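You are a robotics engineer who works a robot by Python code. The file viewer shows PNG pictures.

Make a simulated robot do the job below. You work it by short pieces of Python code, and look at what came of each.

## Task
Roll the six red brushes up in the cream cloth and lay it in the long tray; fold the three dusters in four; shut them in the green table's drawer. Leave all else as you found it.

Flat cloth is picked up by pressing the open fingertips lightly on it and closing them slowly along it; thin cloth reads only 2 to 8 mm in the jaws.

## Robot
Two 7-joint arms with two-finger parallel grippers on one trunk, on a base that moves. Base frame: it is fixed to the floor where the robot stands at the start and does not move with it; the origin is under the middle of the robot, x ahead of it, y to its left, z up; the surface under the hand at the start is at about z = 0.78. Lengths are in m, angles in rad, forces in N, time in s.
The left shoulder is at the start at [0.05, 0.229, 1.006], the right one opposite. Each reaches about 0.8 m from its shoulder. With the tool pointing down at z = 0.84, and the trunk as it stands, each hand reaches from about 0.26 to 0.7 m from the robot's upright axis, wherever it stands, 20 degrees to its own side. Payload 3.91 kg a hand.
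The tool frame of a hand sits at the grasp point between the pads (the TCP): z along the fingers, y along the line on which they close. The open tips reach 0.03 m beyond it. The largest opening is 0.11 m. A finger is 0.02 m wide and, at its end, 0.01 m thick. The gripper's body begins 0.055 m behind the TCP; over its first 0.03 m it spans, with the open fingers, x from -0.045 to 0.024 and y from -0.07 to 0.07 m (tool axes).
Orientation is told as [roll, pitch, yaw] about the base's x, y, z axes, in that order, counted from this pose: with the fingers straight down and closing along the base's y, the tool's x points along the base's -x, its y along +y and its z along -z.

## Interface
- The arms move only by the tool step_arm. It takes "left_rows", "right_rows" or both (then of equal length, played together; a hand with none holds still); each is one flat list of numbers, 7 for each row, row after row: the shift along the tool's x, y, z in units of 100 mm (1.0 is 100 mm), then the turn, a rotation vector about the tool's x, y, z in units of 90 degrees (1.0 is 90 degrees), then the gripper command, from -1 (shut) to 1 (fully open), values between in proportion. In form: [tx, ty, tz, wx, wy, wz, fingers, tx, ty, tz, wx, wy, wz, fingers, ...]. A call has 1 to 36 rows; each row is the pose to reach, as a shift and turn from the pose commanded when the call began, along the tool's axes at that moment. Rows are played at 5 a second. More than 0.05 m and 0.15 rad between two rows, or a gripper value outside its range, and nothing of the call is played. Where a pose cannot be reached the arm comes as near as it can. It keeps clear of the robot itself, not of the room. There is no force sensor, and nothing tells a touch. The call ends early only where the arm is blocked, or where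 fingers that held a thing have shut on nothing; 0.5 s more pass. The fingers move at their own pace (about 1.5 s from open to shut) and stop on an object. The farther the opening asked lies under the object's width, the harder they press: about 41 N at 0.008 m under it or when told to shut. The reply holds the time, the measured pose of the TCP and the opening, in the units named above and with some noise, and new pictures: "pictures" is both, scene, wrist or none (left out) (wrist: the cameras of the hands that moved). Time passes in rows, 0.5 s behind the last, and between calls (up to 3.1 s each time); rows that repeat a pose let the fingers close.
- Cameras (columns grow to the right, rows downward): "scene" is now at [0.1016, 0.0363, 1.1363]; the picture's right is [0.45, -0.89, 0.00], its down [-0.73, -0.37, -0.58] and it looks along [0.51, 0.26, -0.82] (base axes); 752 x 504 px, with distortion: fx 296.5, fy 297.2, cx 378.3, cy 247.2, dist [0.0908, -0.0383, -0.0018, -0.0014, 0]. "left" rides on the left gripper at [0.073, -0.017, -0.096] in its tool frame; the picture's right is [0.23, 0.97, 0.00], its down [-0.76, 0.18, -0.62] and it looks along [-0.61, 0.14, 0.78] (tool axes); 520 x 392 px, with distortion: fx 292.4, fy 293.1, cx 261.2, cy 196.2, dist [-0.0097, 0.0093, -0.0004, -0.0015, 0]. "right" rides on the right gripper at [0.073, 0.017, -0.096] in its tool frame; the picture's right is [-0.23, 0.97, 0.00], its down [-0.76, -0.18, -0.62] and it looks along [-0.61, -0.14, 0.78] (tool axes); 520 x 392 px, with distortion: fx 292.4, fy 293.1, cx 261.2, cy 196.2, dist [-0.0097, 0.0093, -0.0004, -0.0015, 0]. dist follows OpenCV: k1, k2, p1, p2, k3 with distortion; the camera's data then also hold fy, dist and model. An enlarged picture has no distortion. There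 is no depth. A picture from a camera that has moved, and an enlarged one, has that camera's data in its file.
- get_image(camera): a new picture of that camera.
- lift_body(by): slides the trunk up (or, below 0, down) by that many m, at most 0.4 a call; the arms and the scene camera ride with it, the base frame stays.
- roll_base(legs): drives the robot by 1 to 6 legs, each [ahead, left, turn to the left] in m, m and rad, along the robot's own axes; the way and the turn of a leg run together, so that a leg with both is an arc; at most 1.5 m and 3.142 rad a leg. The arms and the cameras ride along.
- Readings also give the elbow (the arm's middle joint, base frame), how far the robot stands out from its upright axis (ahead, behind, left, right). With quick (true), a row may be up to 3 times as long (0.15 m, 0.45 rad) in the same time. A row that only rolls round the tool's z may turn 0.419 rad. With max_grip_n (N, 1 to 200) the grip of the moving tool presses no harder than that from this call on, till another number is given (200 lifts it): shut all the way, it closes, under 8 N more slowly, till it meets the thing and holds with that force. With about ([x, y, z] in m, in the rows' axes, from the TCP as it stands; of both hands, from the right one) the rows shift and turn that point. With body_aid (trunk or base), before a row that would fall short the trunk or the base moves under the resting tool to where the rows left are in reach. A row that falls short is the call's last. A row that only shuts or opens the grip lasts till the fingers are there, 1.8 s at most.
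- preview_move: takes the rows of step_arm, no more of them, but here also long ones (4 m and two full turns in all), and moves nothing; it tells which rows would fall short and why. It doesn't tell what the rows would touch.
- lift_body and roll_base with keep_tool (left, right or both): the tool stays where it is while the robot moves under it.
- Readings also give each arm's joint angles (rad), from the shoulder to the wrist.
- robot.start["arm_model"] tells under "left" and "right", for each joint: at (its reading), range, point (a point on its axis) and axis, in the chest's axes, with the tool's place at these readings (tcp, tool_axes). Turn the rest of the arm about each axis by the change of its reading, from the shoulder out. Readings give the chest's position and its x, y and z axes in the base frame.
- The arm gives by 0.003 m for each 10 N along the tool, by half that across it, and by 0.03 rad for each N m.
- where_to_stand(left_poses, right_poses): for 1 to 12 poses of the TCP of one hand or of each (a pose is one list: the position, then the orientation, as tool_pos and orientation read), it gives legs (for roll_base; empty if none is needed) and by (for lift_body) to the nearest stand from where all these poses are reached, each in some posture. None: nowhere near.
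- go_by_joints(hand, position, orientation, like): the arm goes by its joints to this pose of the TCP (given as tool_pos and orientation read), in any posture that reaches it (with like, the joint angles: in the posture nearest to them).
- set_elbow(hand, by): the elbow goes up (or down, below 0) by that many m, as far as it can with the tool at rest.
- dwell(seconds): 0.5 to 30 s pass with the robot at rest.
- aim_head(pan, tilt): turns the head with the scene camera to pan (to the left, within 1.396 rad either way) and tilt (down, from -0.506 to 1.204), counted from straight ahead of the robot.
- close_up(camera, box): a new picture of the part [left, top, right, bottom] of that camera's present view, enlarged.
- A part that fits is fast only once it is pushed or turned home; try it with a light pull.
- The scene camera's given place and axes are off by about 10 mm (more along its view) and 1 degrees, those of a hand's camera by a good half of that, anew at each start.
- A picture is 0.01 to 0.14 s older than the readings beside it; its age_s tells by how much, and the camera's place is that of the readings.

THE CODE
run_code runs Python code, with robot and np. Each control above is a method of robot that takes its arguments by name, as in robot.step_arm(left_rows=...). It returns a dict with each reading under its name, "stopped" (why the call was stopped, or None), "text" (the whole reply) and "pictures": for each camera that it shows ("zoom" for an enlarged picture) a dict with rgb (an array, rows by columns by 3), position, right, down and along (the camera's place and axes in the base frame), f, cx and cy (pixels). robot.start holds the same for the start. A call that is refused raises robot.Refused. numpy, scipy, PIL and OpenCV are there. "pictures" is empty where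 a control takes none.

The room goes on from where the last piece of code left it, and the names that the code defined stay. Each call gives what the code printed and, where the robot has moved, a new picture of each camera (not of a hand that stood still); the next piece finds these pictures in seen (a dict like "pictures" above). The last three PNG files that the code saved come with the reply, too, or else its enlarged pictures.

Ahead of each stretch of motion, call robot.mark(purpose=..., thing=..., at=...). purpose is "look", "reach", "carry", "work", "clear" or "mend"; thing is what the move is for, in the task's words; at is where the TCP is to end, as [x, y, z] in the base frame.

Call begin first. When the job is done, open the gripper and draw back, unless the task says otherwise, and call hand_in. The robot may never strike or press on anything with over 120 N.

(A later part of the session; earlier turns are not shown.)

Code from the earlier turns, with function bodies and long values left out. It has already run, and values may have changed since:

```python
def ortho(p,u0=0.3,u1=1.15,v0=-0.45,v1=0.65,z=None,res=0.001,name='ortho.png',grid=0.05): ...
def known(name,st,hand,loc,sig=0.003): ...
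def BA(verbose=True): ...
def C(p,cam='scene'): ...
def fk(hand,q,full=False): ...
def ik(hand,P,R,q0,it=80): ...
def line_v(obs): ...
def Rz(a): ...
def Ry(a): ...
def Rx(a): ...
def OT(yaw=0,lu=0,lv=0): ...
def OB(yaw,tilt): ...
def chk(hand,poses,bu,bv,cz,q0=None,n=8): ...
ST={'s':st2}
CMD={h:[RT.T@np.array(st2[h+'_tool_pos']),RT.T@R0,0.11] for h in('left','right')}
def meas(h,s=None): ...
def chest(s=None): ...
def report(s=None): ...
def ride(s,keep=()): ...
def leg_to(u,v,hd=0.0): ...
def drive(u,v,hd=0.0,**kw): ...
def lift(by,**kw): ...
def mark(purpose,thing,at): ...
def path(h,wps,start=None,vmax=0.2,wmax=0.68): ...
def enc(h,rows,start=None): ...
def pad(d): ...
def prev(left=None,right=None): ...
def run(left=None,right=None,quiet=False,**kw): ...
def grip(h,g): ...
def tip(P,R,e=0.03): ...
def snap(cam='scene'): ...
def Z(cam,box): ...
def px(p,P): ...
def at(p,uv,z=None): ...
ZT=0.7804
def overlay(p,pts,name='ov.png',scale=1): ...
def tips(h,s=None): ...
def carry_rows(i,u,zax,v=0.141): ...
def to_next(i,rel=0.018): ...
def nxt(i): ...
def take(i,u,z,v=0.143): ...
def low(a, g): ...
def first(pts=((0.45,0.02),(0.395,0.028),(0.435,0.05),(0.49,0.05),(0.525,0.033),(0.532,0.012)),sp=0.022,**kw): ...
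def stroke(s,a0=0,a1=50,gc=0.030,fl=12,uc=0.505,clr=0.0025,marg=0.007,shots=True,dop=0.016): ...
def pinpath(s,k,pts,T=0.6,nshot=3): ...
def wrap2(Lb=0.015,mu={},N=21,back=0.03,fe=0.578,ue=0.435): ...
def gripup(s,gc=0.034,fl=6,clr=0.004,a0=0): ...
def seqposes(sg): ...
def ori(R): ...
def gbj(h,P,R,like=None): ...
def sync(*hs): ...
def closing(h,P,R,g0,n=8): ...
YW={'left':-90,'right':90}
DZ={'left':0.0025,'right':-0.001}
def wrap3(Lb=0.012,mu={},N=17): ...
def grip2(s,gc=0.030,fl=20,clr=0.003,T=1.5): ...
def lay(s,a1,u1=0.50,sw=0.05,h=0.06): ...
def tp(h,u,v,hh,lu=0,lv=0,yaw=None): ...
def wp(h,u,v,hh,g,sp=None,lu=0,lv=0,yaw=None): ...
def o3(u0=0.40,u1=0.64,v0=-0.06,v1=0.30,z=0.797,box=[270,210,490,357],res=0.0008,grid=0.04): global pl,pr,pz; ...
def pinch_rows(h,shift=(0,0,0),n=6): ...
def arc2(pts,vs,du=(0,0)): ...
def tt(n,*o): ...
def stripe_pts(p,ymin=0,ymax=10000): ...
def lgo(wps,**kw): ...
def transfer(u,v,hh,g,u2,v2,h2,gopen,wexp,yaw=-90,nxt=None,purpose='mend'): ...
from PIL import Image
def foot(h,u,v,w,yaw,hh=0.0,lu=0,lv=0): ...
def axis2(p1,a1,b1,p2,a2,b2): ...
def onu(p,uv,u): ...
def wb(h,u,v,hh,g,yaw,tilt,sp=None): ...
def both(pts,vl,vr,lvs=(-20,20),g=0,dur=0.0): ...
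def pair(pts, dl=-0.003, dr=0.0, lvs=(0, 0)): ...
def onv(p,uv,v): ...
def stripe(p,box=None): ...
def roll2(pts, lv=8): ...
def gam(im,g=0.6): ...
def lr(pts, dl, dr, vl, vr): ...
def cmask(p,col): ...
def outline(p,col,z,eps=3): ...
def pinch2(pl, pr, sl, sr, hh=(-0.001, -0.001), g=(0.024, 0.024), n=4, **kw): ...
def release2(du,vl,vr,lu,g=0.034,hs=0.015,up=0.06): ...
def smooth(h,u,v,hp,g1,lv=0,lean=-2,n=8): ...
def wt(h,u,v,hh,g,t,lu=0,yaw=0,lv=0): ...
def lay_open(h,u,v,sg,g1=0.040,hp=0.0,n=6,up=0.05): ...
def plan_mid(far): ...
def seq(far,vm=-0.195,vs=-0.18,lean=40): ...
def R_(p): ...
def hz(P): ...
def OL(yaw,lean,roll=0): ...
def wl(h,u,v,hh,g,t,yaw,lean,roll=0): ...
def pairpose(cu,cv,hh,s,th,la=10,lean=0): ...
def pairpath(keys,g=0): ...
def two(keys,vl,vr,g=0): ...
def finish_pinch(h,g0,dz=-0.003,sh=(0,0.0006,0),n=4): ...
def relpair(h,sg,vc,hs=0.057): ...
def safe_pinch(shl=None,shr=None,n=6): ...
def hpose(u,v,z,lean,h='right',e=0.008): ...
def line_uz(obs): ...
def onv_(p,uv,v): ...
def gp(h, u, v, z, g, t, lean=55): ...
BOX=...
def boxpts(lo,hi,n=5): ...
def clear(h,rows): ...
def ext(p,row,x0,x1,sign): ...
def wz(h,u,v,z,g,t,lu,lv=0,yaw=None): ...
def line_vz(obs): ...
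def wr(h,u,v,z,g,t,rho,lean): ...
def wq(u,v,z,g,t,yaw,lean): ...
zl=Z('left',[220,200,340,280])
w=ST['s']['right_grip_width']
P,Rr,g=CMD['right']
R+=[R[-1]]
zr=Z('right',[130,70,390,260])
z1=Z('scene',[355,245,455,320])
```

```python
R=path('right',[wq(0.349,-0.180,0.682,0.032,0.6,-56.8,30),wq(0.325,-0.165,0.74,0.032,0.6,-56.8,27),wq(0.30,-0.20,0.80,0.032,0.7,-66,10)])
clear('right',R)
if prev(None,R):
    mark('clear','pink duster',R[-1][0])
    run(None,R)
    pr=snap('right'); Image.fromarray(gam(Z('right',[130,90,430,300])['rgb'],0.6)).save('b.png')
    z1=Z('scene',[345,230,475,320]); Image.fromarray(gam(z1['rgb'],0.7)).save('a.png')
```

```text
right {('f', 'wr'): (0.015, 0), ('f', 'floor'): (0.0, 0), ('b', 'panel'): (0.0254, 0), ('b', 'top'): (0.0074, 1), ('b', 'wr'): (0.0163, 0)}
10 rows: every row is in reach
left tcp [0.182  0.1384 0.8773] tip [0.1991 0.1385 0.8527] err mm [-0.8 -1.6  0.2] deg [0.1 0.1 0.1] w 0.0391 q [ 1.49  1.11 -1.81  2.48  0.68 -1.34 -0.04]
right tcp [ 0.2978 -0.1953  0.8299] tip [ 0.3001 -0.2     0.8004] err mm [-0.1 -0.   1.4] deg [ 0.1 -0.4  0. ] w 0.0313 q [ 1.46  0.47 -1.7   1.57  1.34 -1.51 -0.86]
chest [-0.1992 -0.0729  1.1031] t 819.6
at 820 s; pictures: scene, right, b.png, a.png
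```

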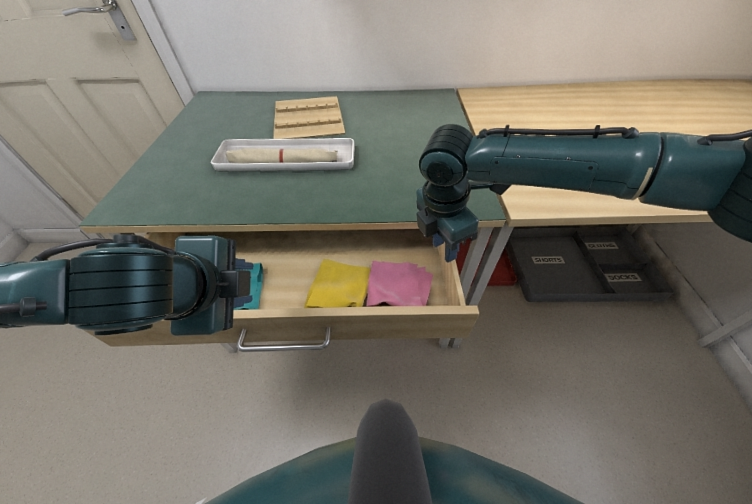

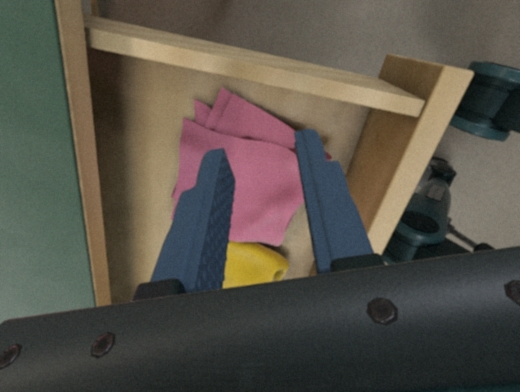

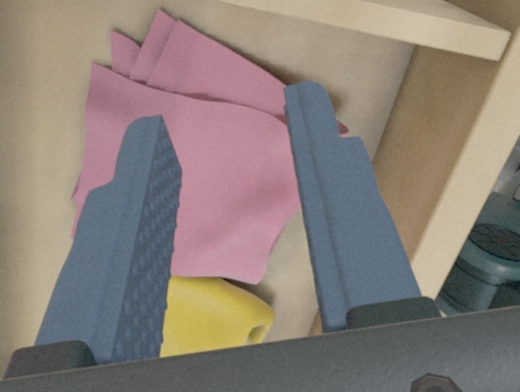

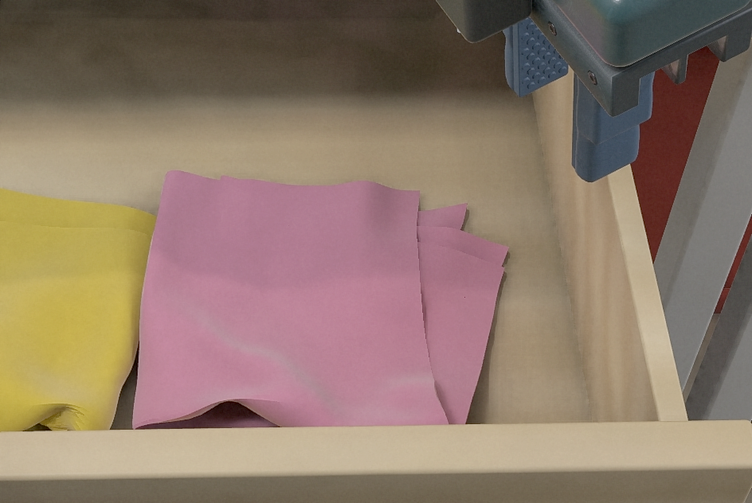

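```python
C4=np.array([at(z1,uv,0.665)[:2] for uv in [(419,191),(467,203),(509,246),(504,268)]]); print(C4.round(4))
D=np.linalg.norm(C4[:,None]-C4[None],axis=2); print(D.round(3), np.linalg.norm(C4-C4.mean(0),axis=1).round(3))
im=ortho(pr,0.19,0.43,-0.25,0.03,z=0.662,res=0.0004,name=None); Image.fromarray(gam(im,0.7)).save('c.png')
pl=snap('left'); Image.fromarray(gam(Z('left',[170,60,330,270])['rgb'],0.7)).save('b.png')
zy=Z('scene',[295,250,385,315]); Image.fromarray(gam(zy['rgb'],0.8)).save('a.png')
```

```text
[[ 0.3761 -0.1613]
 [ 0.3691 -0.1813]
 [ 0.3459 -0.1965]
 [ 0.3346 -0.1929]]
[[0.    0.021 0.046 0.052]
 [0.021 0.    0.028 0.036]
 [0.046 0.028 0.    0.012]
 [0.052 0.036 0.012 0.   ]] [0.029 0.013 0.017 0.024]
at 820 s; pictures: c.png, b.png, a.png
```

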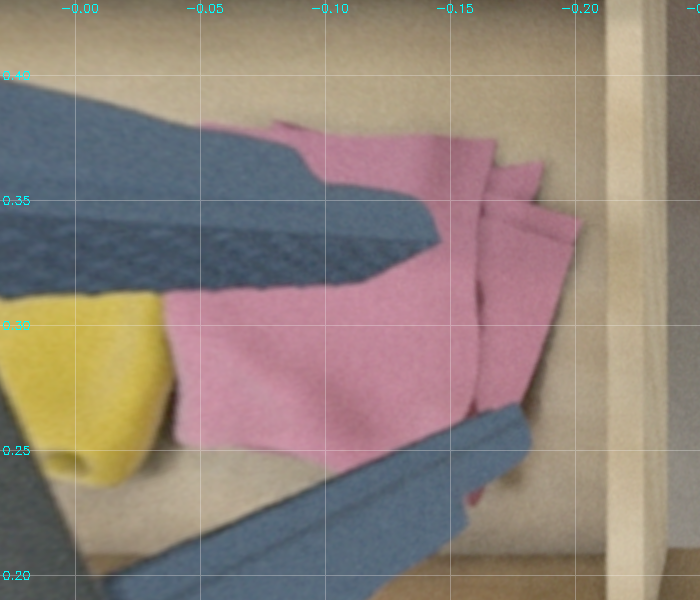

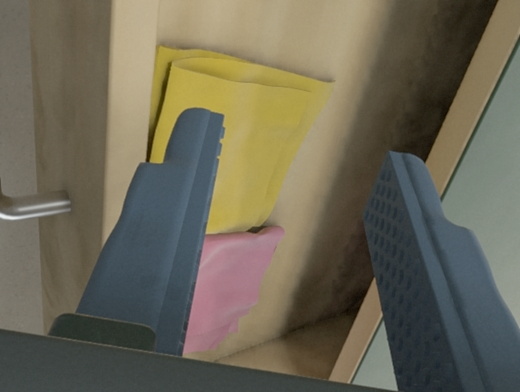

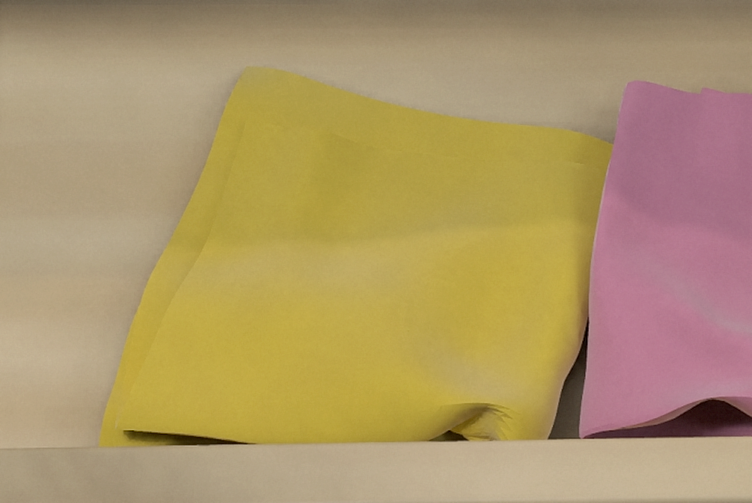

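```python
for zz in (0.660,): print({n:at(pr,uv,zz)[:2].round(4).tolist() for n,uv in dict(c1=(183,118),c2=(194,100),c3=(222,87),c4=(231,94),e1=(290,127),t1=(240,137),t2=(294,150)).items()})
yq=-105
R=path('right',[wq(0.308,-0.165,0.76,0.036,0.9,-92,22),wq(0.312,-0.183,0.705,0.036,0.7,yq,30),wq(0.313,-0.193,0.680,0.036,0.5,yq,30)])
R2=path('right',[wq(0.313,-0.195,0.662,0.036,0.6,yq,30)],start=R[-1])
clear('right',R+R2)
if prev(None,R+R2):
    mark('mend','pink duster',R2[-1][0])
    run(None,R)
    pr=snap('right'); zr=Z('right',[130,60,390,260]); Image.fromarray(gam(zr['rgb'],0.55)).save('b.png')
```

```text
{'c1': [0.3747, -0.1671], 'c2': [0.3657, -0.1857], 'c3': [0.3417, -0.2021], 'c4': [0.3329, -0.1978], 'e1': [0.2738, -0.1794], 't1': [0.3187, -0.16], 't2': [0.2646, -0.1581]}
right {('b', 'top'): (0.0, 8), ('f', 'wr'): (0.0074, 13), ('f', 'floor'): (0.0, 12), ('w', 'top'): (0.0101, 13), ('b', 'wr'): (0.0259, 13)}
14 rows: every row is in reach
left tcp [0.182  0.1384 0.8773] tip [0.1991 0.1385 0.8527] err mm [-0.8 -1.6  0.2] deg [0.1 0.1 0.1] w 0.0391 q [ 1.49  1.11 -1.82  2.48  0.68 -1.34 -0.04]
right tcp [ 0.3171 -0.1779  0.7064] tip [ 0.3133 -0.1921  0.6803] err mm [0.2 0.7 1.4] deg [ 0.5 -0.1  0. ] w 0.0343 q [ 1.23 -0.02 -1.83  0.74  1.28 -1.61 -0.44]
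chest [-0.1992 -0.0728  1.1036] t 822.3
at 822 s; pictures: scene, right, b.png
```

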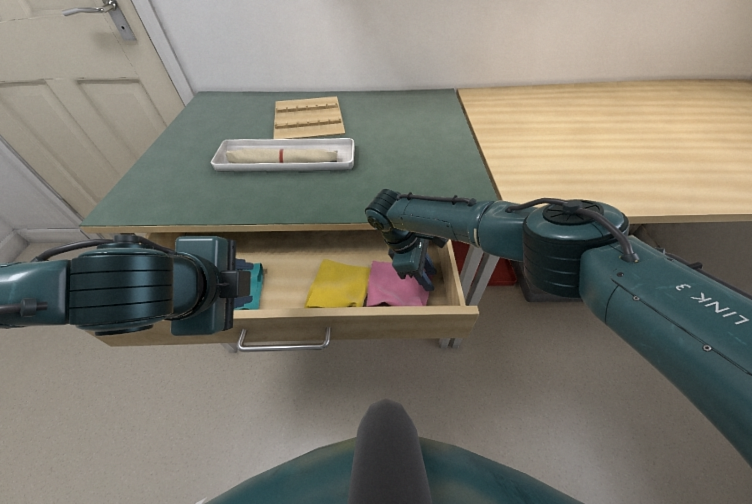

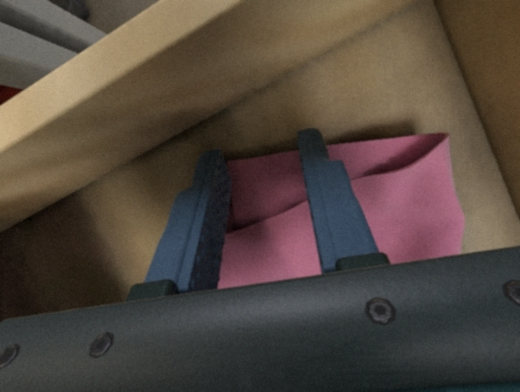

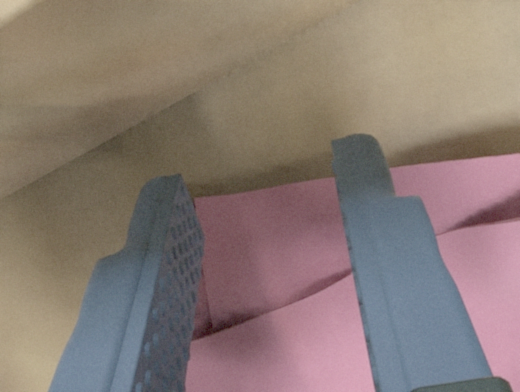

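```python
zl=Z('left',[220,190,350,280]); Image.fromarray(gam(zl['rgb'],0.55)).save('c.png')
z1=Z('scene',[370,205,470,300]); Image.fromarray(gam(z1['rgb'],0.7)).save('a.png')
print({n:at(zr,uv,0.661)[:2].round(4).tolist() for n,uv in dict(c4=(197,198),c4e=(212,325),e1=(330,178),e2=(515,154),t1=(192,342),t2=(352,272)).items()})
P,R=meas('right'); w=ST['s']['right_grip_width']
for sg in (-1,1):
    q=[P+R@np.array([x,sg*w/2,0.03]) for x in (0.01,-0.01)]; print(np.round(q,4),px(zr,np.array(q)).round(0))
print('actual low corners',at(zr,(203,233),0.6753).round(4),at(zr,(336,195),0.6753).round(4))
```

```text
{'c4': [0.331, -0.1975], 'c4e': [0.3442, -0.1622], 'e1': [0.2946, -0.1859], 'e2': [0.2483, -0.17], 't1': [0.3522, -0.1601], 't2': [0.3003, -0.1593]}
[[ 0.3276 -0.205   0.6852]
 [ 0.3321 -0.1881  0.6754]] [[172. 169.]
 [197. 235.]]
[[ 0.2945 -0.1961  0.6852]
 [ 0.299  -0.1793  0.6754]] [[312. 140.]
 [326. 210.]]
actual low corners [ 0.3304 -0.1878  0.6753] [ 0.295  -0.1816  0.6753]
at 822 s; pictures: c.png, a.png
```

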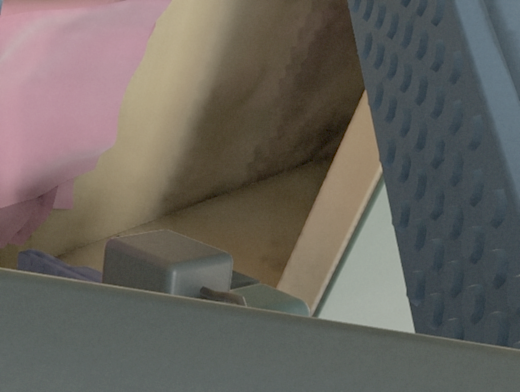

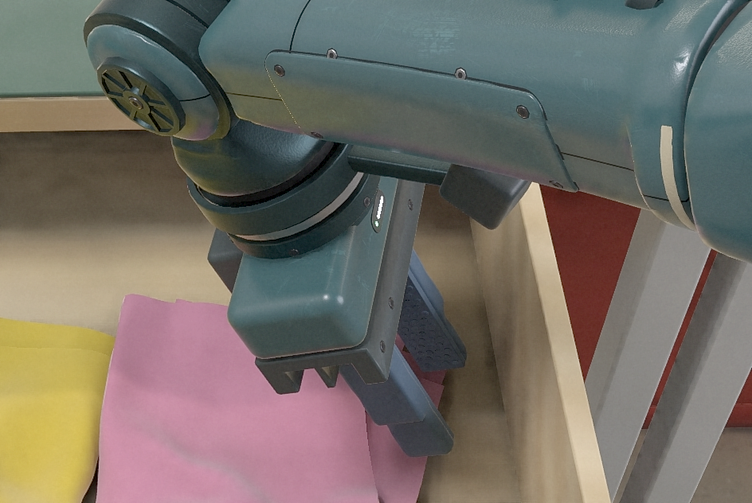

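```python
R=path('right',[wq(0.3065,-0.1895,0.677,0.036,0.4,-103,30),wq(0.3065,-0.1895,0.664,0.036,0.6,-103,30)])
run(None,R)
w=safe_pinch(None,(-0.002,0.0005,0))
if w[1]>0.001:
    mark('mend','pink duster',[0.30,-0.16,0.76])
    run(None,path('right',[wq(0.300,-0.178,0.72,0,0.9,-100,24)]))
z1=Z('scene',[345,220,475,320]); Image.fromarray(gam(z1['rgb'],0.7)).save('a.png')
```

```text
left tcp [0.1817 0.1385 0.8775] tip [0.1988 0.1386 0.8529] err mm [-1.1 -1.5  0.4] deg [0.1 0.1 0.1] w 0.0391 q [ 1.49  1.11 -1.82  2.48  0.68 -1.34 -0.04]
right tcp [ 0.3105 -0.1743  0.6938] tip [ 0.3071 -0.1887  0.6677] err mm [0.6 0.6 4.8] deg [ 0.4 -0.  -0.4] w 0.0343 q [ 1.2  -0.03 -1.84  0.74  1.26 -1.6  -0.44]
chest [-0.1995 -0.0728  1.1037] t 823.8
w (0.0391, 0.0034)
left tcp [0.1821 0.1386 0.8773] tip [0.1993 0.1387 0.8527] err mm [-0.7 -1.4  0.2] deg [0.1 0.1 0.1] w 0.0391 q [ 1.49  1.11 -1.82  2.48  0.68 -1.34 -0.04]
right tcp [ 0.3026 -0.1662  0.7484] tip [ 0.3005 -0.178   0.7209] err mm [ 0.5 -0.2  2. ] deg [ 0.5 -0.1 -0.1] w 0.0034 q [ 1.32  0.13 -1.78  1.1   1.3  -1.62 -0.35]
chest [-0.1991 -0.0727  1.1041] t 827.9
at 828 s; pictures: scene, right, a.png
```

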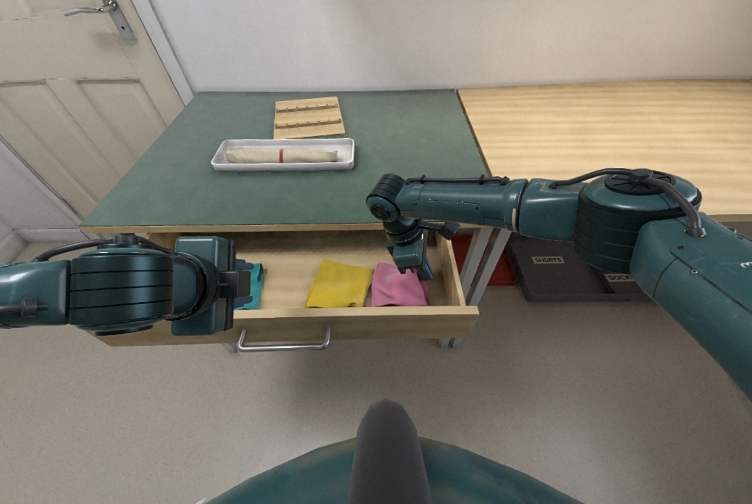

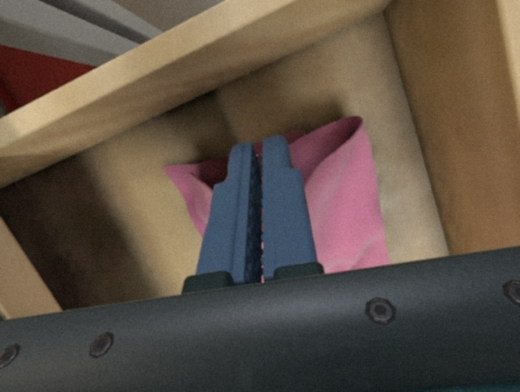

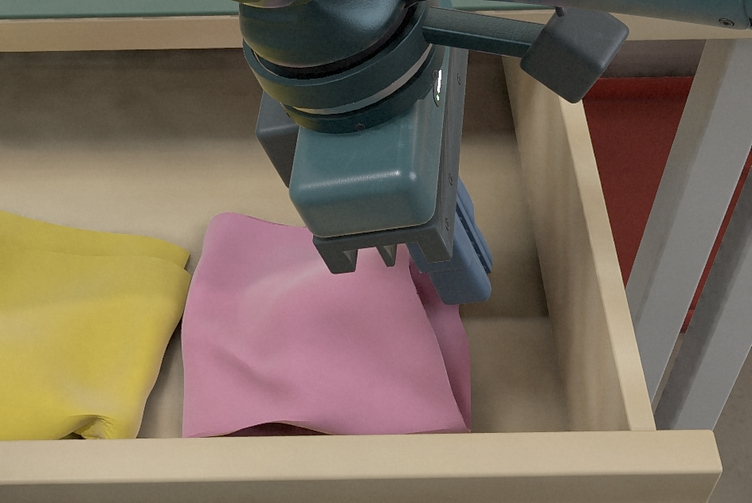

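```python
R=path('right',[wz('right',0.30,-0.16,0.82,0,0.8,8,-14,70),wz('right',0.30,-0.18,0.95,0,1.0,16,-5,35),wz('right',0.30,-0.25,1.07,0,1.2,20,0,-5)])
if prev(None,R):
    mark('mend','pink duster',R[-1][0])
    run(None,R)
    z1=Z('scene',[380,90,620,290]); Image.fromarray(gam(z1['rgb'],0.7)).save('a.png')
```

```text
15 rows: every row is in reach
left tcp [0.1821 0.1385 0.8773] tip [0.1993 0.1386 0.8527] err mm [-0.7 -1.5  0.2] deg [0.1 0.1 0.1] w 0.0391 q [ 1.49  1.11 -1.81  2.48  0.68 -1.34 -0.04]
right tcp [ 0.2883 -0.2519  1.0979] tip [ 0.2986 -0.2517  1.0697] err mm [-1.5 -1.9  0.7] deg [ 0.4 -0.1 -0.4] w 0.0031 q [ 1.76  0.73 -1.25  1.79  1.5  -1.8   1.13]
chest [-0.1991 -0.0727  1.1036] t 831.5
at 832 s; pictures: scene, right, a.png
```

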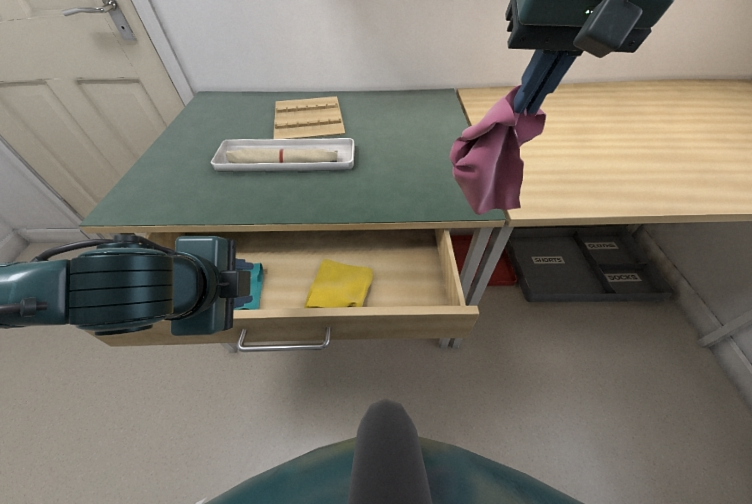

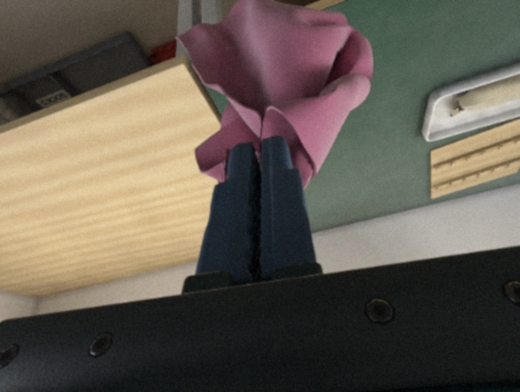

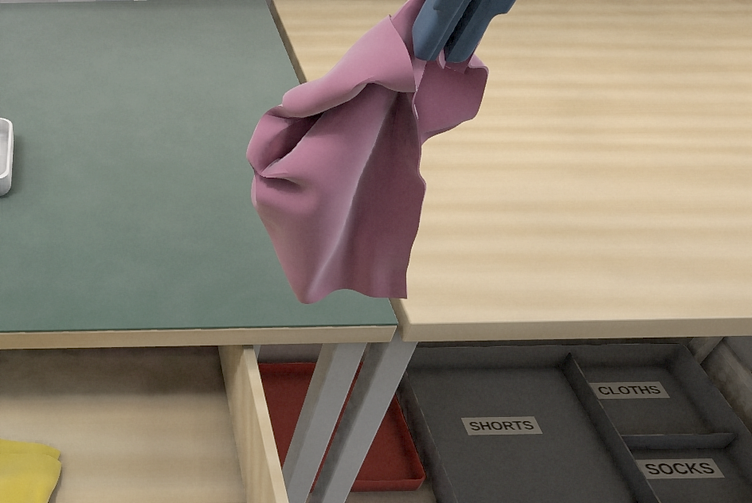

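```python
mark('mend','pink duster',[0.53,-0.76,1.10])
c0,A0=chest()
s=robot.roll_base(legs=[[0.06,-0.40,0.0],[0.17,-0.11,float(-np.arctan2(A0[1,0],A0[0,0]))]]); ride(s); report(); print(s['stopped'])
z1=Z('scene',[400,80,600,260]); Image.fromarray(gam(z1['rgb'],0.7)).save('a.png')
pl=snap('left'); pr=snap('right')
```

```text
left tcp [ 0.4123 -0.3859  0.8776] tip [ 0.4295 -0.386   0.853 ] err mm [-0.8 -1.5  0.5] deg [0.1 0.1 0.1] w 0.0391 q [ 1.49  1.11 -1.82  2.48  0.68 -1.34 -0.04]
right tcp [ 0.5145 -0.7775  1.0978] tip [ 0.5249 -0.7774  1.0697] err mm [-1.6 -2.   0.8] deg [ 0.5 -0.3 -0.3] w 0.0031 q [ 1.76  0.73 -1.25  1.79  1.5  -1.8   1.13]
chest [ 0.0292 -0.5933  1.1036] t 838.1
None
at 840 s; pictures: scene, right, left, a.png
```

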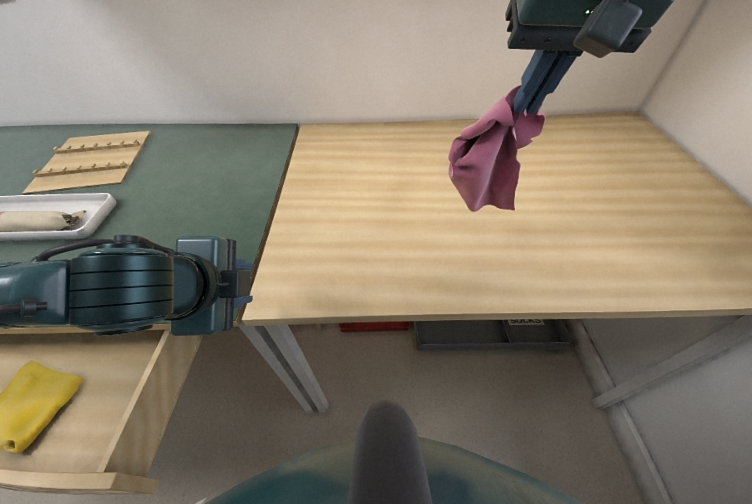

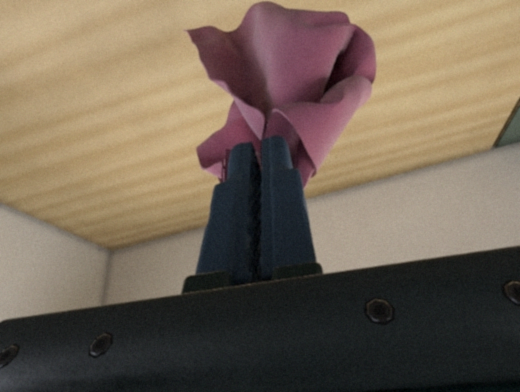

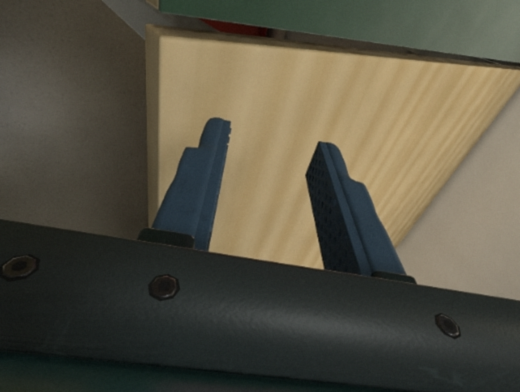

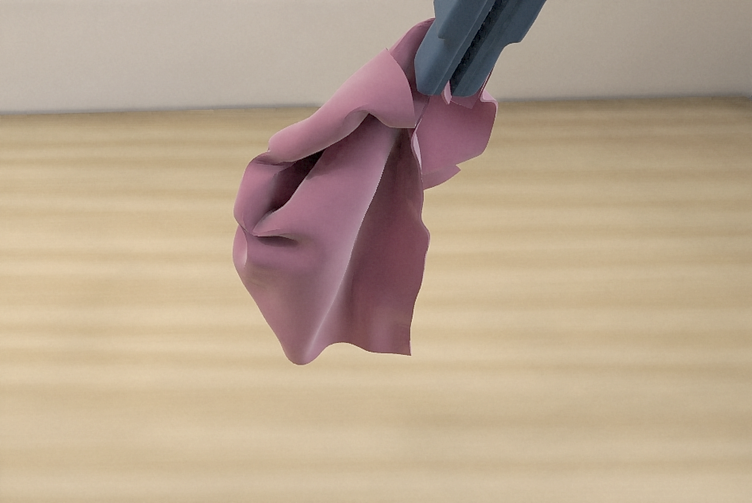

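```python
zw=Z('scene',[215,290,295,345]); Image.fromarray(zw['rgb']).save('c.png')
tt('corner',(z1,(410,354)),(pr,(187,30)))
tt('edge up',(z1,(430,236)),(pr,(211,80)))
tt('fold low',(z1,(300,364)),(pr,(262,3)))
z2=Z('scene',[465,150,535,220]); Image.fromarray(gam(z2['rgb'],0.6)).save('a.png')
zr=Z('right',[170,0,390,170]); Image.fromarray(gam(zr['rgb'],0.6)).save('b.png')
```

```text
corner [ 0.5395 -0.8235] h 0.1173 res 5.5
edge up [ 0.535  -0.8027] h 0.2036 res 3.0
fold low [ 0.5477 -0.7587] h 0.1044 res 2.4
at 841 s; pictures: c.png, a.png, b.png
```

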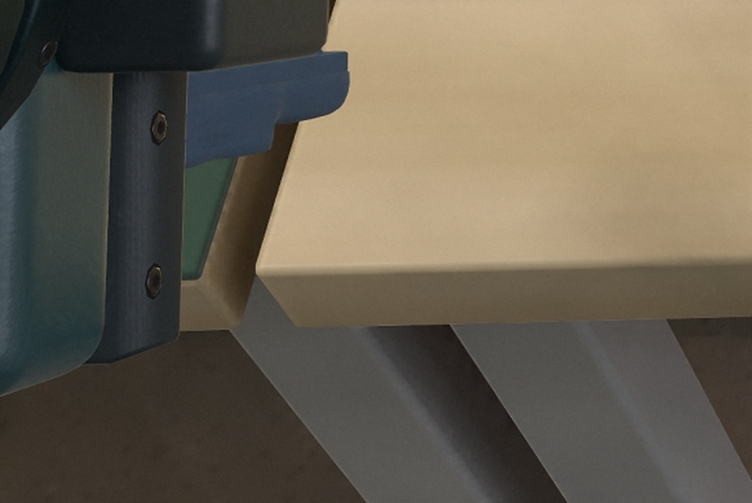

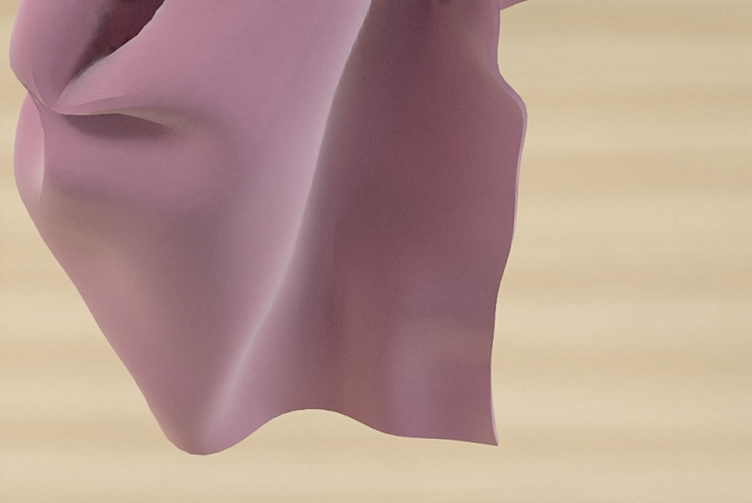

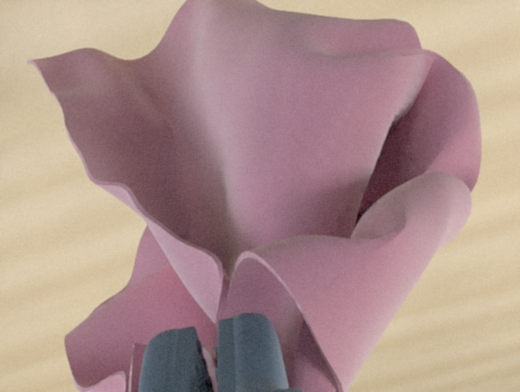

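```python
tt('wood corner',(zw,(257,271)),(pl,(159,27)))
print('wood edge',at(zw,(257,271),ZT),at(zw,(750,261),ZT))
R=path('right',[wt('right',0.43,-0.67,0.215,0,1.0,lu=12,yaw=-5),wt('right',0.455,-0.66,0.172,0,0.5,lu=8,yaw=-5),wt('right',0.53,-0.66,0.13,0,0.6,lu=0,yaw=-5),wt('right',0.595,-0.66,0.075,0,0.6,lu=0,yaw=-5),wt('right',0.63,-0.66,0.03,0,0.6,lu=4,yaw=-5)])
if prev(None,R):
    mark('mend','pink duster',R[-1][0])
    run(None,R)
    z1=Z('scene',[330,180,490,320]); Image.fromarray(gam(z1['rgb'],0.8)).save('a.png')
```

```text
wood corner [ 0.4046 -0.3605] h 0.0021 res 1.3
wood edge [ 0.4072 -0.3595  0.7804] [ 0.4067 -0.4517  0.7804]
17 rows: every row is in reach
left tcp [ 0.4126 -0.386   0.8776] tip [ 0.4298 -0.3861  0.853 ] err mm [-0.5 -1.6  0.5] deg [0.1 0.1 0.1] w 0.0391 q [ 1.49  1.11 -1.82  2.48  0.68 -1.34 -0.04]
right tcp [ 0.628  -0.6598  0.8418] tip [ 0.6302 -0.6597  0.8119] err mm [0.1 0.2 2.5] deg [ 0.2 -0.1  0. ] w 0.0031 q [ 1.42  0.15 -1.54  0.91  1.4  -1.43  0.85]
chest [ 0.0294 -0.5934  1.1043] t 845.1
at 845 s; pictures: scene, right, a.png
```

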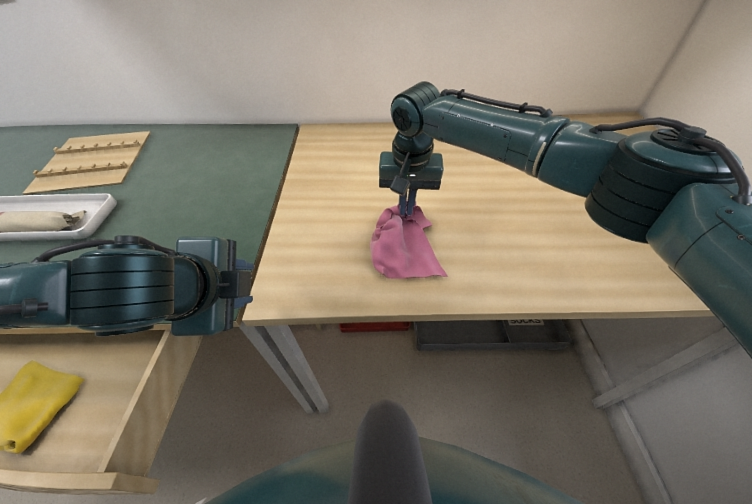

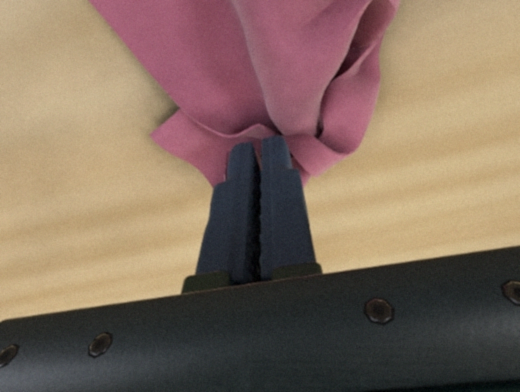

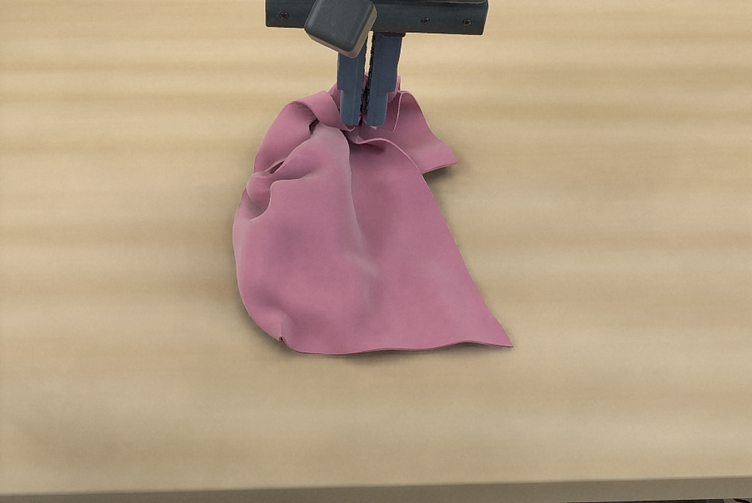

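```python
for n,uv in dict(c2=(513,346),n1=(440,344),n2=(360,353),s1=(480,298),c1=(457,163)).items(): print(n,at(z1,uv,ZT+0.002).round(4))
R=path('right',[wt('right',0.633,-0.66,0.03,0.036,0.7,lu=4,yaw=-5),wt('right',0.62,-0.665,0.08,0.036,0.5,lu=4,yaw=-3),wt('right',0.52,-0.69,0.07,0.036,0.7,lu=3,yaw=3),wt('right',0.50,-0.70,0.03,0.036,0.5,lu=3,yaw=5)])
if prev(None,R):
    mark('mend','pink duster',R[-1][0])
    run(None,R)
    pr=snap('right'); zr=Z('right',[130,40,430,270]); Image.fromarray(gam(zr['rgb'],0.8)).save('b.png')
    print(outline(pr,'pink',ZT-0.001,2))
```

```text
c2 [ 0.484  -0.7224  0.7824]
n1 [ 0.4865 -0.6845  0.7824]
n2 [ 0.4821 -0.6423  0.7824]
s1 [ 0.5162 -0.71    0.7824]
c1 [ 0.6195 -0.7118  0.7824]
12 rows: every row is in reach
left tcp [ 0.4127 -0.386   0.8777] tip [ 0.4299 -0.3861  0.8531] err mm [-0.4 -1.6  0.6] deg [0.1 0.1 0.1] w 0.0391 q [ 1.49  1.11 -1.81  2.48  0.68 -1.34 -0.04]
right tcp [ 0.4975 -0.6997  0.8414] tip [ 0.4991 -0.6995  0.8114] err mm [-0.9  0.3  2. ] deg [ 0.5 -0.1 -0.2] w 0.036 q [ 1.38  0.54 -1.55  1.7   1.35 -1.48  1.07]
chest [ 0.0294 -0.5935  1.1036] t 848.3
[((450, 82), [0.4892, -0.5968]), ((425, 73), [0.4825, -0.6107]), ((372, 75), [0.4795, -0.6373]), ((295, 90), [0.4813, -0.6765]), ((255, 103), [0.4851, -0.6983]), ((205, 107), [0.4832, -0.7255]), ((209, 117), [0.4892, -0.7249]), ((228, 140), [0.5051, -0.7178]), ((251, 177), [0.5342, -0.7091]), ((284, 242), [0.6031, -0.6943]), ((284, 252), [0.6159, -0.6956]), ((264, 261), [0.6256, -0.7137]), ((274, 275), [0.6479, -0.7078]), ((284, 280), [0.6575, -0.6996]), ((324, 273), [0.6522, -0.6628]), ((299, 145), [0.5149, -0.6766]), ((299, 132), [0.5062, -0.676]), ((308, 128), [0.5044, -0.6708]), ((319, 129), [0.506, -0.6645]), ((327, 142), [0.5154, -0.66]), ((331, 158), [0.5273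, -0.6576]), ((342, 159), [0.5291, -0.6508]), ((345, 162), [0.5317, -0.6488]), ((354, 190), [0.5561, -0.6418]), ((364, 207), [0.5735, -0.6337]), ((382, 251), [0.6278, -0.6145]), ((390, 254), [0.6331, -0.6073]), ((394, 263), [0.6468, -0.602]), ((419, 260), [0.6459, -0.5811]), ((427, 249), [0.6311, -0.5776]), ((440, 244), [0.6261, -0.5685]), ((442, 223), [0.6001, -0.5734]), ((463, 193), [0.5706, -0.5667]), ((472, 164), [0.5457, -0.5685]), ((475, 140), [0.5275, -0.5725]), ((470, 114), [0.5095, -0.5808]), ((453, 92), [0.495, -0.5938])]
at 848 s; pictures: scene, right, b.png
```

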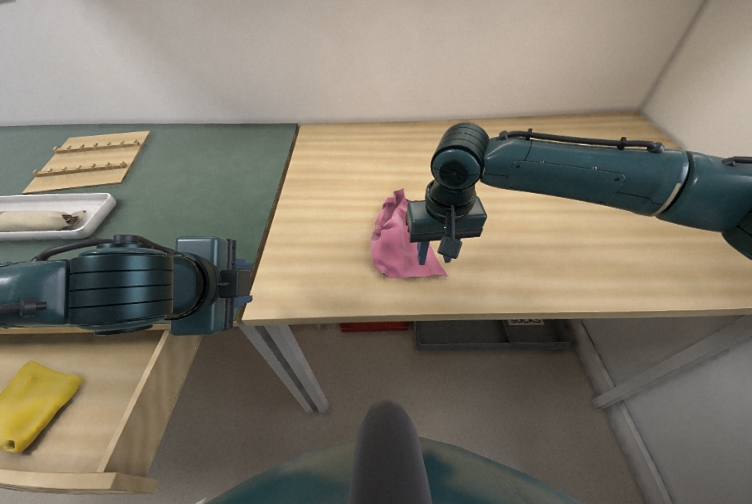

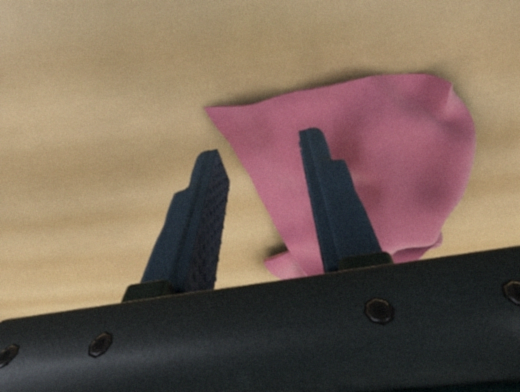

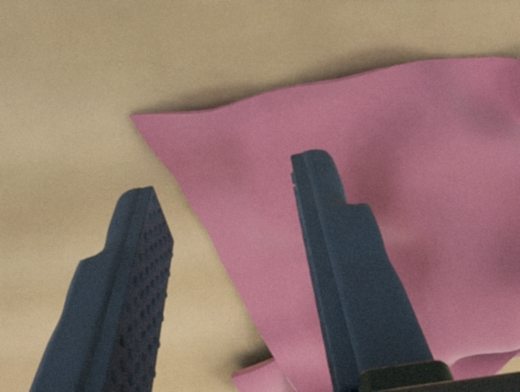

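```python
R=path('right',[wt('right',0.497,-0.695,0.010,0.036,0.5,lu=1,yaw=6),wt('right',0.497,-0.695,-0.0045,0.036,0.6,lu=0,yaw=6)])
run(None,R)
Image.fromarray(gam(Z('right',[130,40,390,240])['rgb'],0.8)).save('b.png')
```

```text
left tcp [ 0.4123 -0.386   0.878 ] tip [ 0.4295 -0.3861  0.8534] err mm [-0.9 -1.6  0.9] deg [0.1 0.1 0.1] w 0.0391 q [ 1.49  1.11 -1.81  2.48  0.68 -1.34 -0.04]
right tcp [ 0.496  -0.6948  0.8097] tip [ 0.4962 -0.6947  0.7797] err mm [-1.   0.2  4.8] deg [ 0.3 -0.4 -0.5] w 0.036 q [ 1.32  0.5  -1.57  1.63  1.34 -1.46  1.03]
chest [ 0.0288 -0.5934  1.1035] t 849.8
at 850 s; pictures: scene, right, b.png
```

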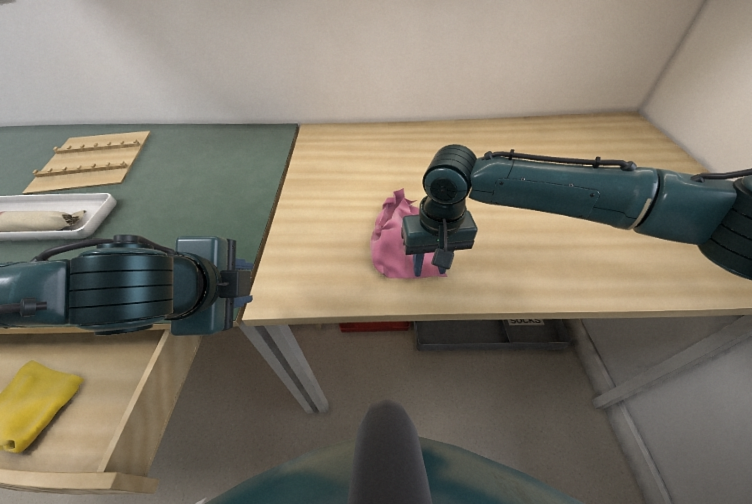

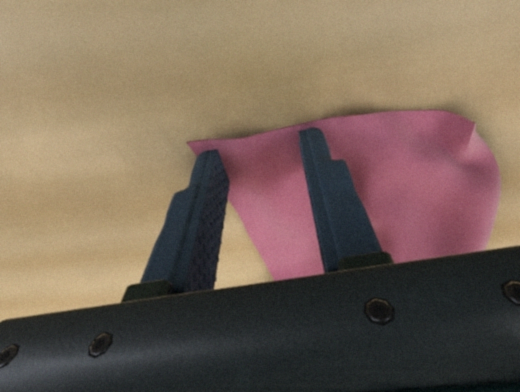

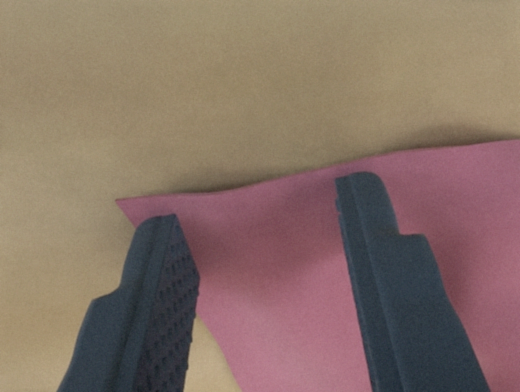

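```python
w=safe_pinch(None,(-0.0016,0.015,0))
if w[1]>0.001:
    R=path('right',[wt('right',0.50,-0.69,0.10,0,0.8,lu=0,yaw=3),wt('right',0.49,-0.70,0.22,0,0.8,lu=0,yaw=0),wt('right',0.47,-0.70,0.32,0,0.9,lu=0,yaw=0)])
    if prev(None,R):
        mark('mend','pink duster',R[-1][0])
        run(None,R)
        z1=Z('scene',[350,60,590,300]); Image.fromarray(gam(z1['rgb'],0.7)).save('a.png')
```

```text
w (0.0391, 0.002)
13 rows: every row is in reach
left tcp [ 0.4128 -0.386   0.8778] tip [ 0.43   -0.3861  0.8532] err mm [-0.3 -1.6  0.7] deg [0.1 0.1 0.1] w 0.0391 q [ 1.49  1.11 -1.82  2.48  0.68 -1.34 -0.04]
right tcp [ 0.4681 -0.7019  1.1316] tip [ 0.468  -0.7016  1.1016] err mm [-1.9 -1.9  2.2] deg [ 0.5  0.1 -0.1] w 0.002 q [ 2.05  0.5  -1.53  1.56  2.   -1.83  1.12]
chest [ 0.0296 -0.5933  1.1043] t 854.5
at 855 s; pictures: scene, right, a.png
```

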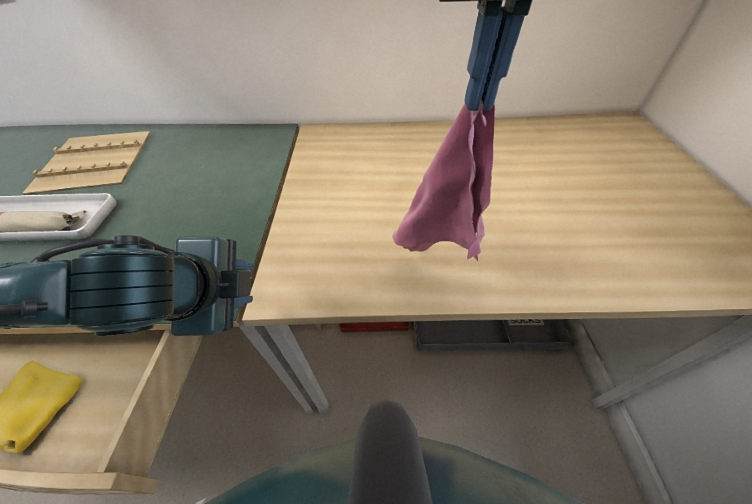

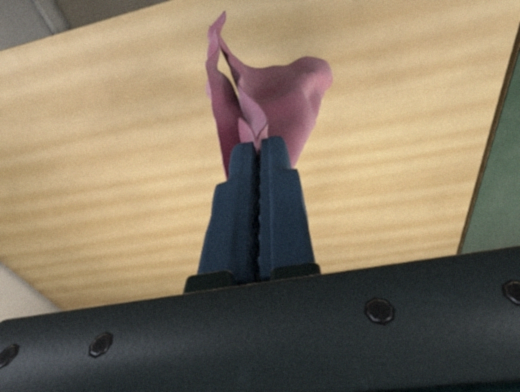

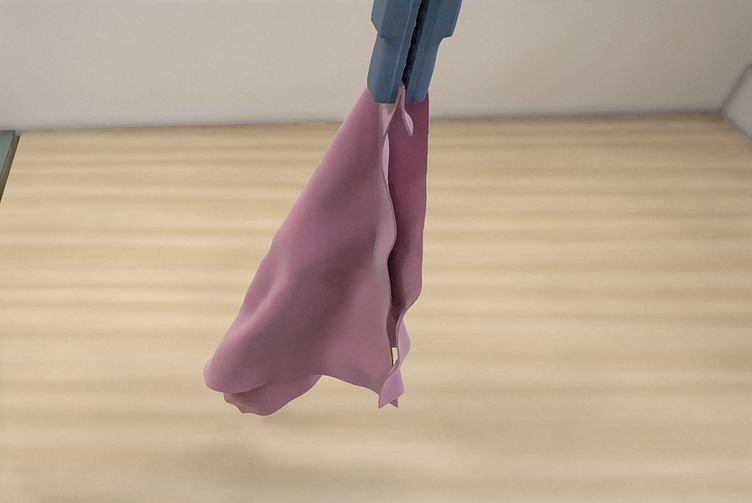

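```python
R=path('right',[wt('right',0.52,-0.56,0.315,0,1.1,lu=5,yaw=0),wt('right',0.525,-0.56,0.27,0,0.5,lu=5,yaw=0),wt('right',0.515,-0.62,0.21,0,0.6,lu=3,yaw=0),wt('right',0.50,-0.69,0.13,0,0.7,lu=0,yaw=0),wt('right',0.485,-0.745,0.055,0,0.7,lu=0,yaw=0),wt('right',0.478,-0.765,0.02,0,0.5,lu=0,yaw=0)])
L=path('left',[wt('left',0.44,-0.36,0.09,0.036,2.0,lu=18,yaw=-45),wt('left',0.45,-0.38,0.085,0.036,2.1,lu=3,yaw=0)])
if prev(L,R):
    mark('mend','pink duster',R[-1][0])
    run(L,R)
    z1=Z('scene',[300,190,500,330]); Image.fromarray(gam(z1['rgb'],0.8)).save('a.png')
```

```text
21 rows: every row is in reach
left tcp [ 0.4478 -0.3808  0.899 ] tip [ 0.4494 -0.3807  0.869 ] err mm [-0.6 -0.8  1.1] deg [ 0.3 -0.   0.3] w 0.036 q [ 1.51  0.95 -1.55  2.02  1.48 -1.54  1.09]
right tcp [ 0.477  -0.7647  0.8311] tip [ 0.4773 -0.7645  0.8011] err mm [-1.   0.3  1.7] deg [ 0.4 -0.5 -0.1] w 0.002 q [ 1.6   0.71 -1.87  1.8   1.52 -1.28  1.09]
chest [ 0.0291 -0.5933  1.1028] t 864.1
at 864 s; pictures: scene, right, left, a.png
```

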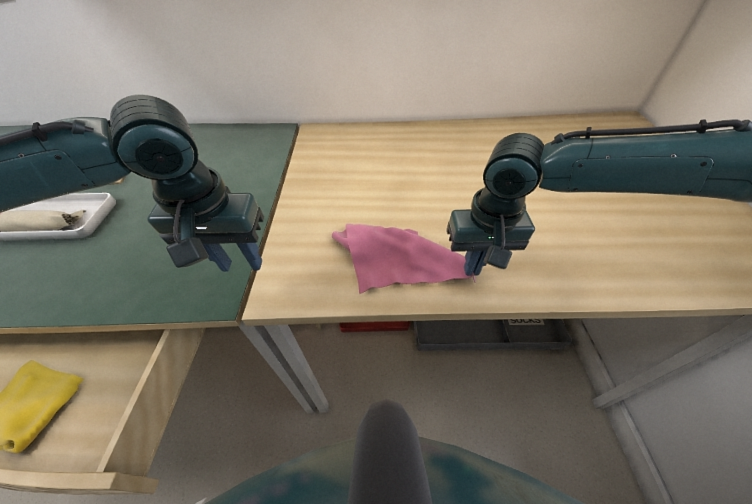

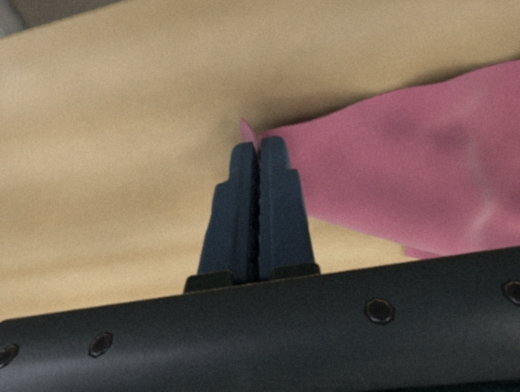

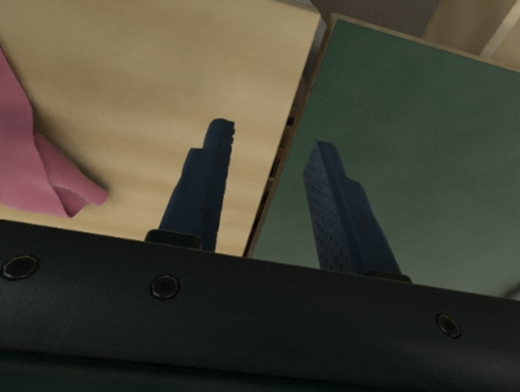

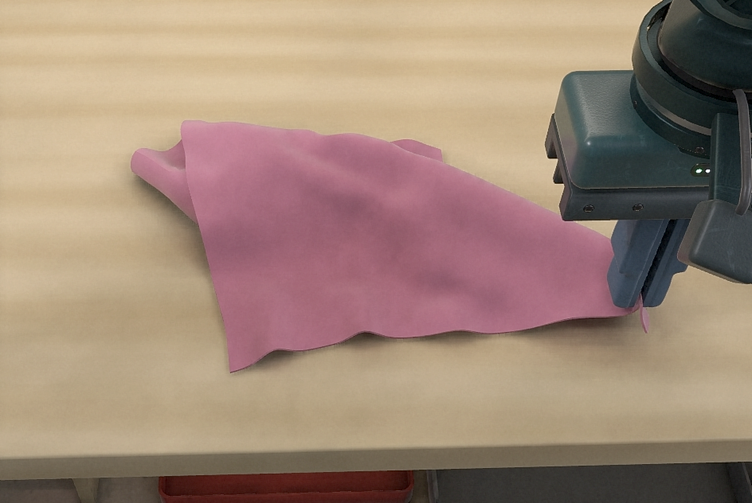

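```python
print(YW,DZ,BOX)
s0=snap('scene'); l0=snap('left'); r0=snap('right')
Image.fromarray(s0['rgb'].astype(np.uint8)).resize((1504,1008),Image.BICUBIC).save('a.png')
Image.fromarray(np.hstack([l0['rgb'],r0['rgb']]).astype(np.uint8)).save('b.png')
Image.fromarray(z1['rgb'].astype(np.uint8)).save('c.png')
report()
```

```text
{'left': -90, 'right': 90} {'left': 0.0025, 'right': -0.001} {'panel': ([0.191, -0.237, 0.662], [0.207, 0.47, 0.7605]), 'top': ([0.404, -0.347, 0.755], [1.087, 0.57, 0.7804]), 'wl': ([0.207, 0.44, 0.662], [0.6, 0.452, 0.757]), 'wr': ([0.207, -0.231, 0.662], [0.6, -0.218, 0.752]), 'floor': ([0.207, -0.21, 0.65], [0.6, 0.44, 0.664]), 'handle': ([0.155, 0.027, 0.694], [0.191, 0.203, 0.706])}
left tcp [ 0.4478 -0.3808  0.899 ] tip [ 0.4494 -0.3807  0.869 ] err mm [-0.6 -0.8  1.1] deg [ 0.3 -0.   0.3] w 0.036 q [ 1.51  0.95 -1.55  2.02  1.48 -1.54  1.09]
right tcp [ 0.477  -0.7647  0.8311] tip [ 0.4773 -0.7645  0.8011] err mm [-1.   0.3  1.7] deg [ 0.4 -0.5 -0.1] w 0.002 q [ 1.6   0.71 -1.87  1.8   1.52 -1.28  1.09]
chest [ 0.0291 -0.5933  1.1028] t 864.1
at 864 s; pictures: a.png, b.png, c.png
```

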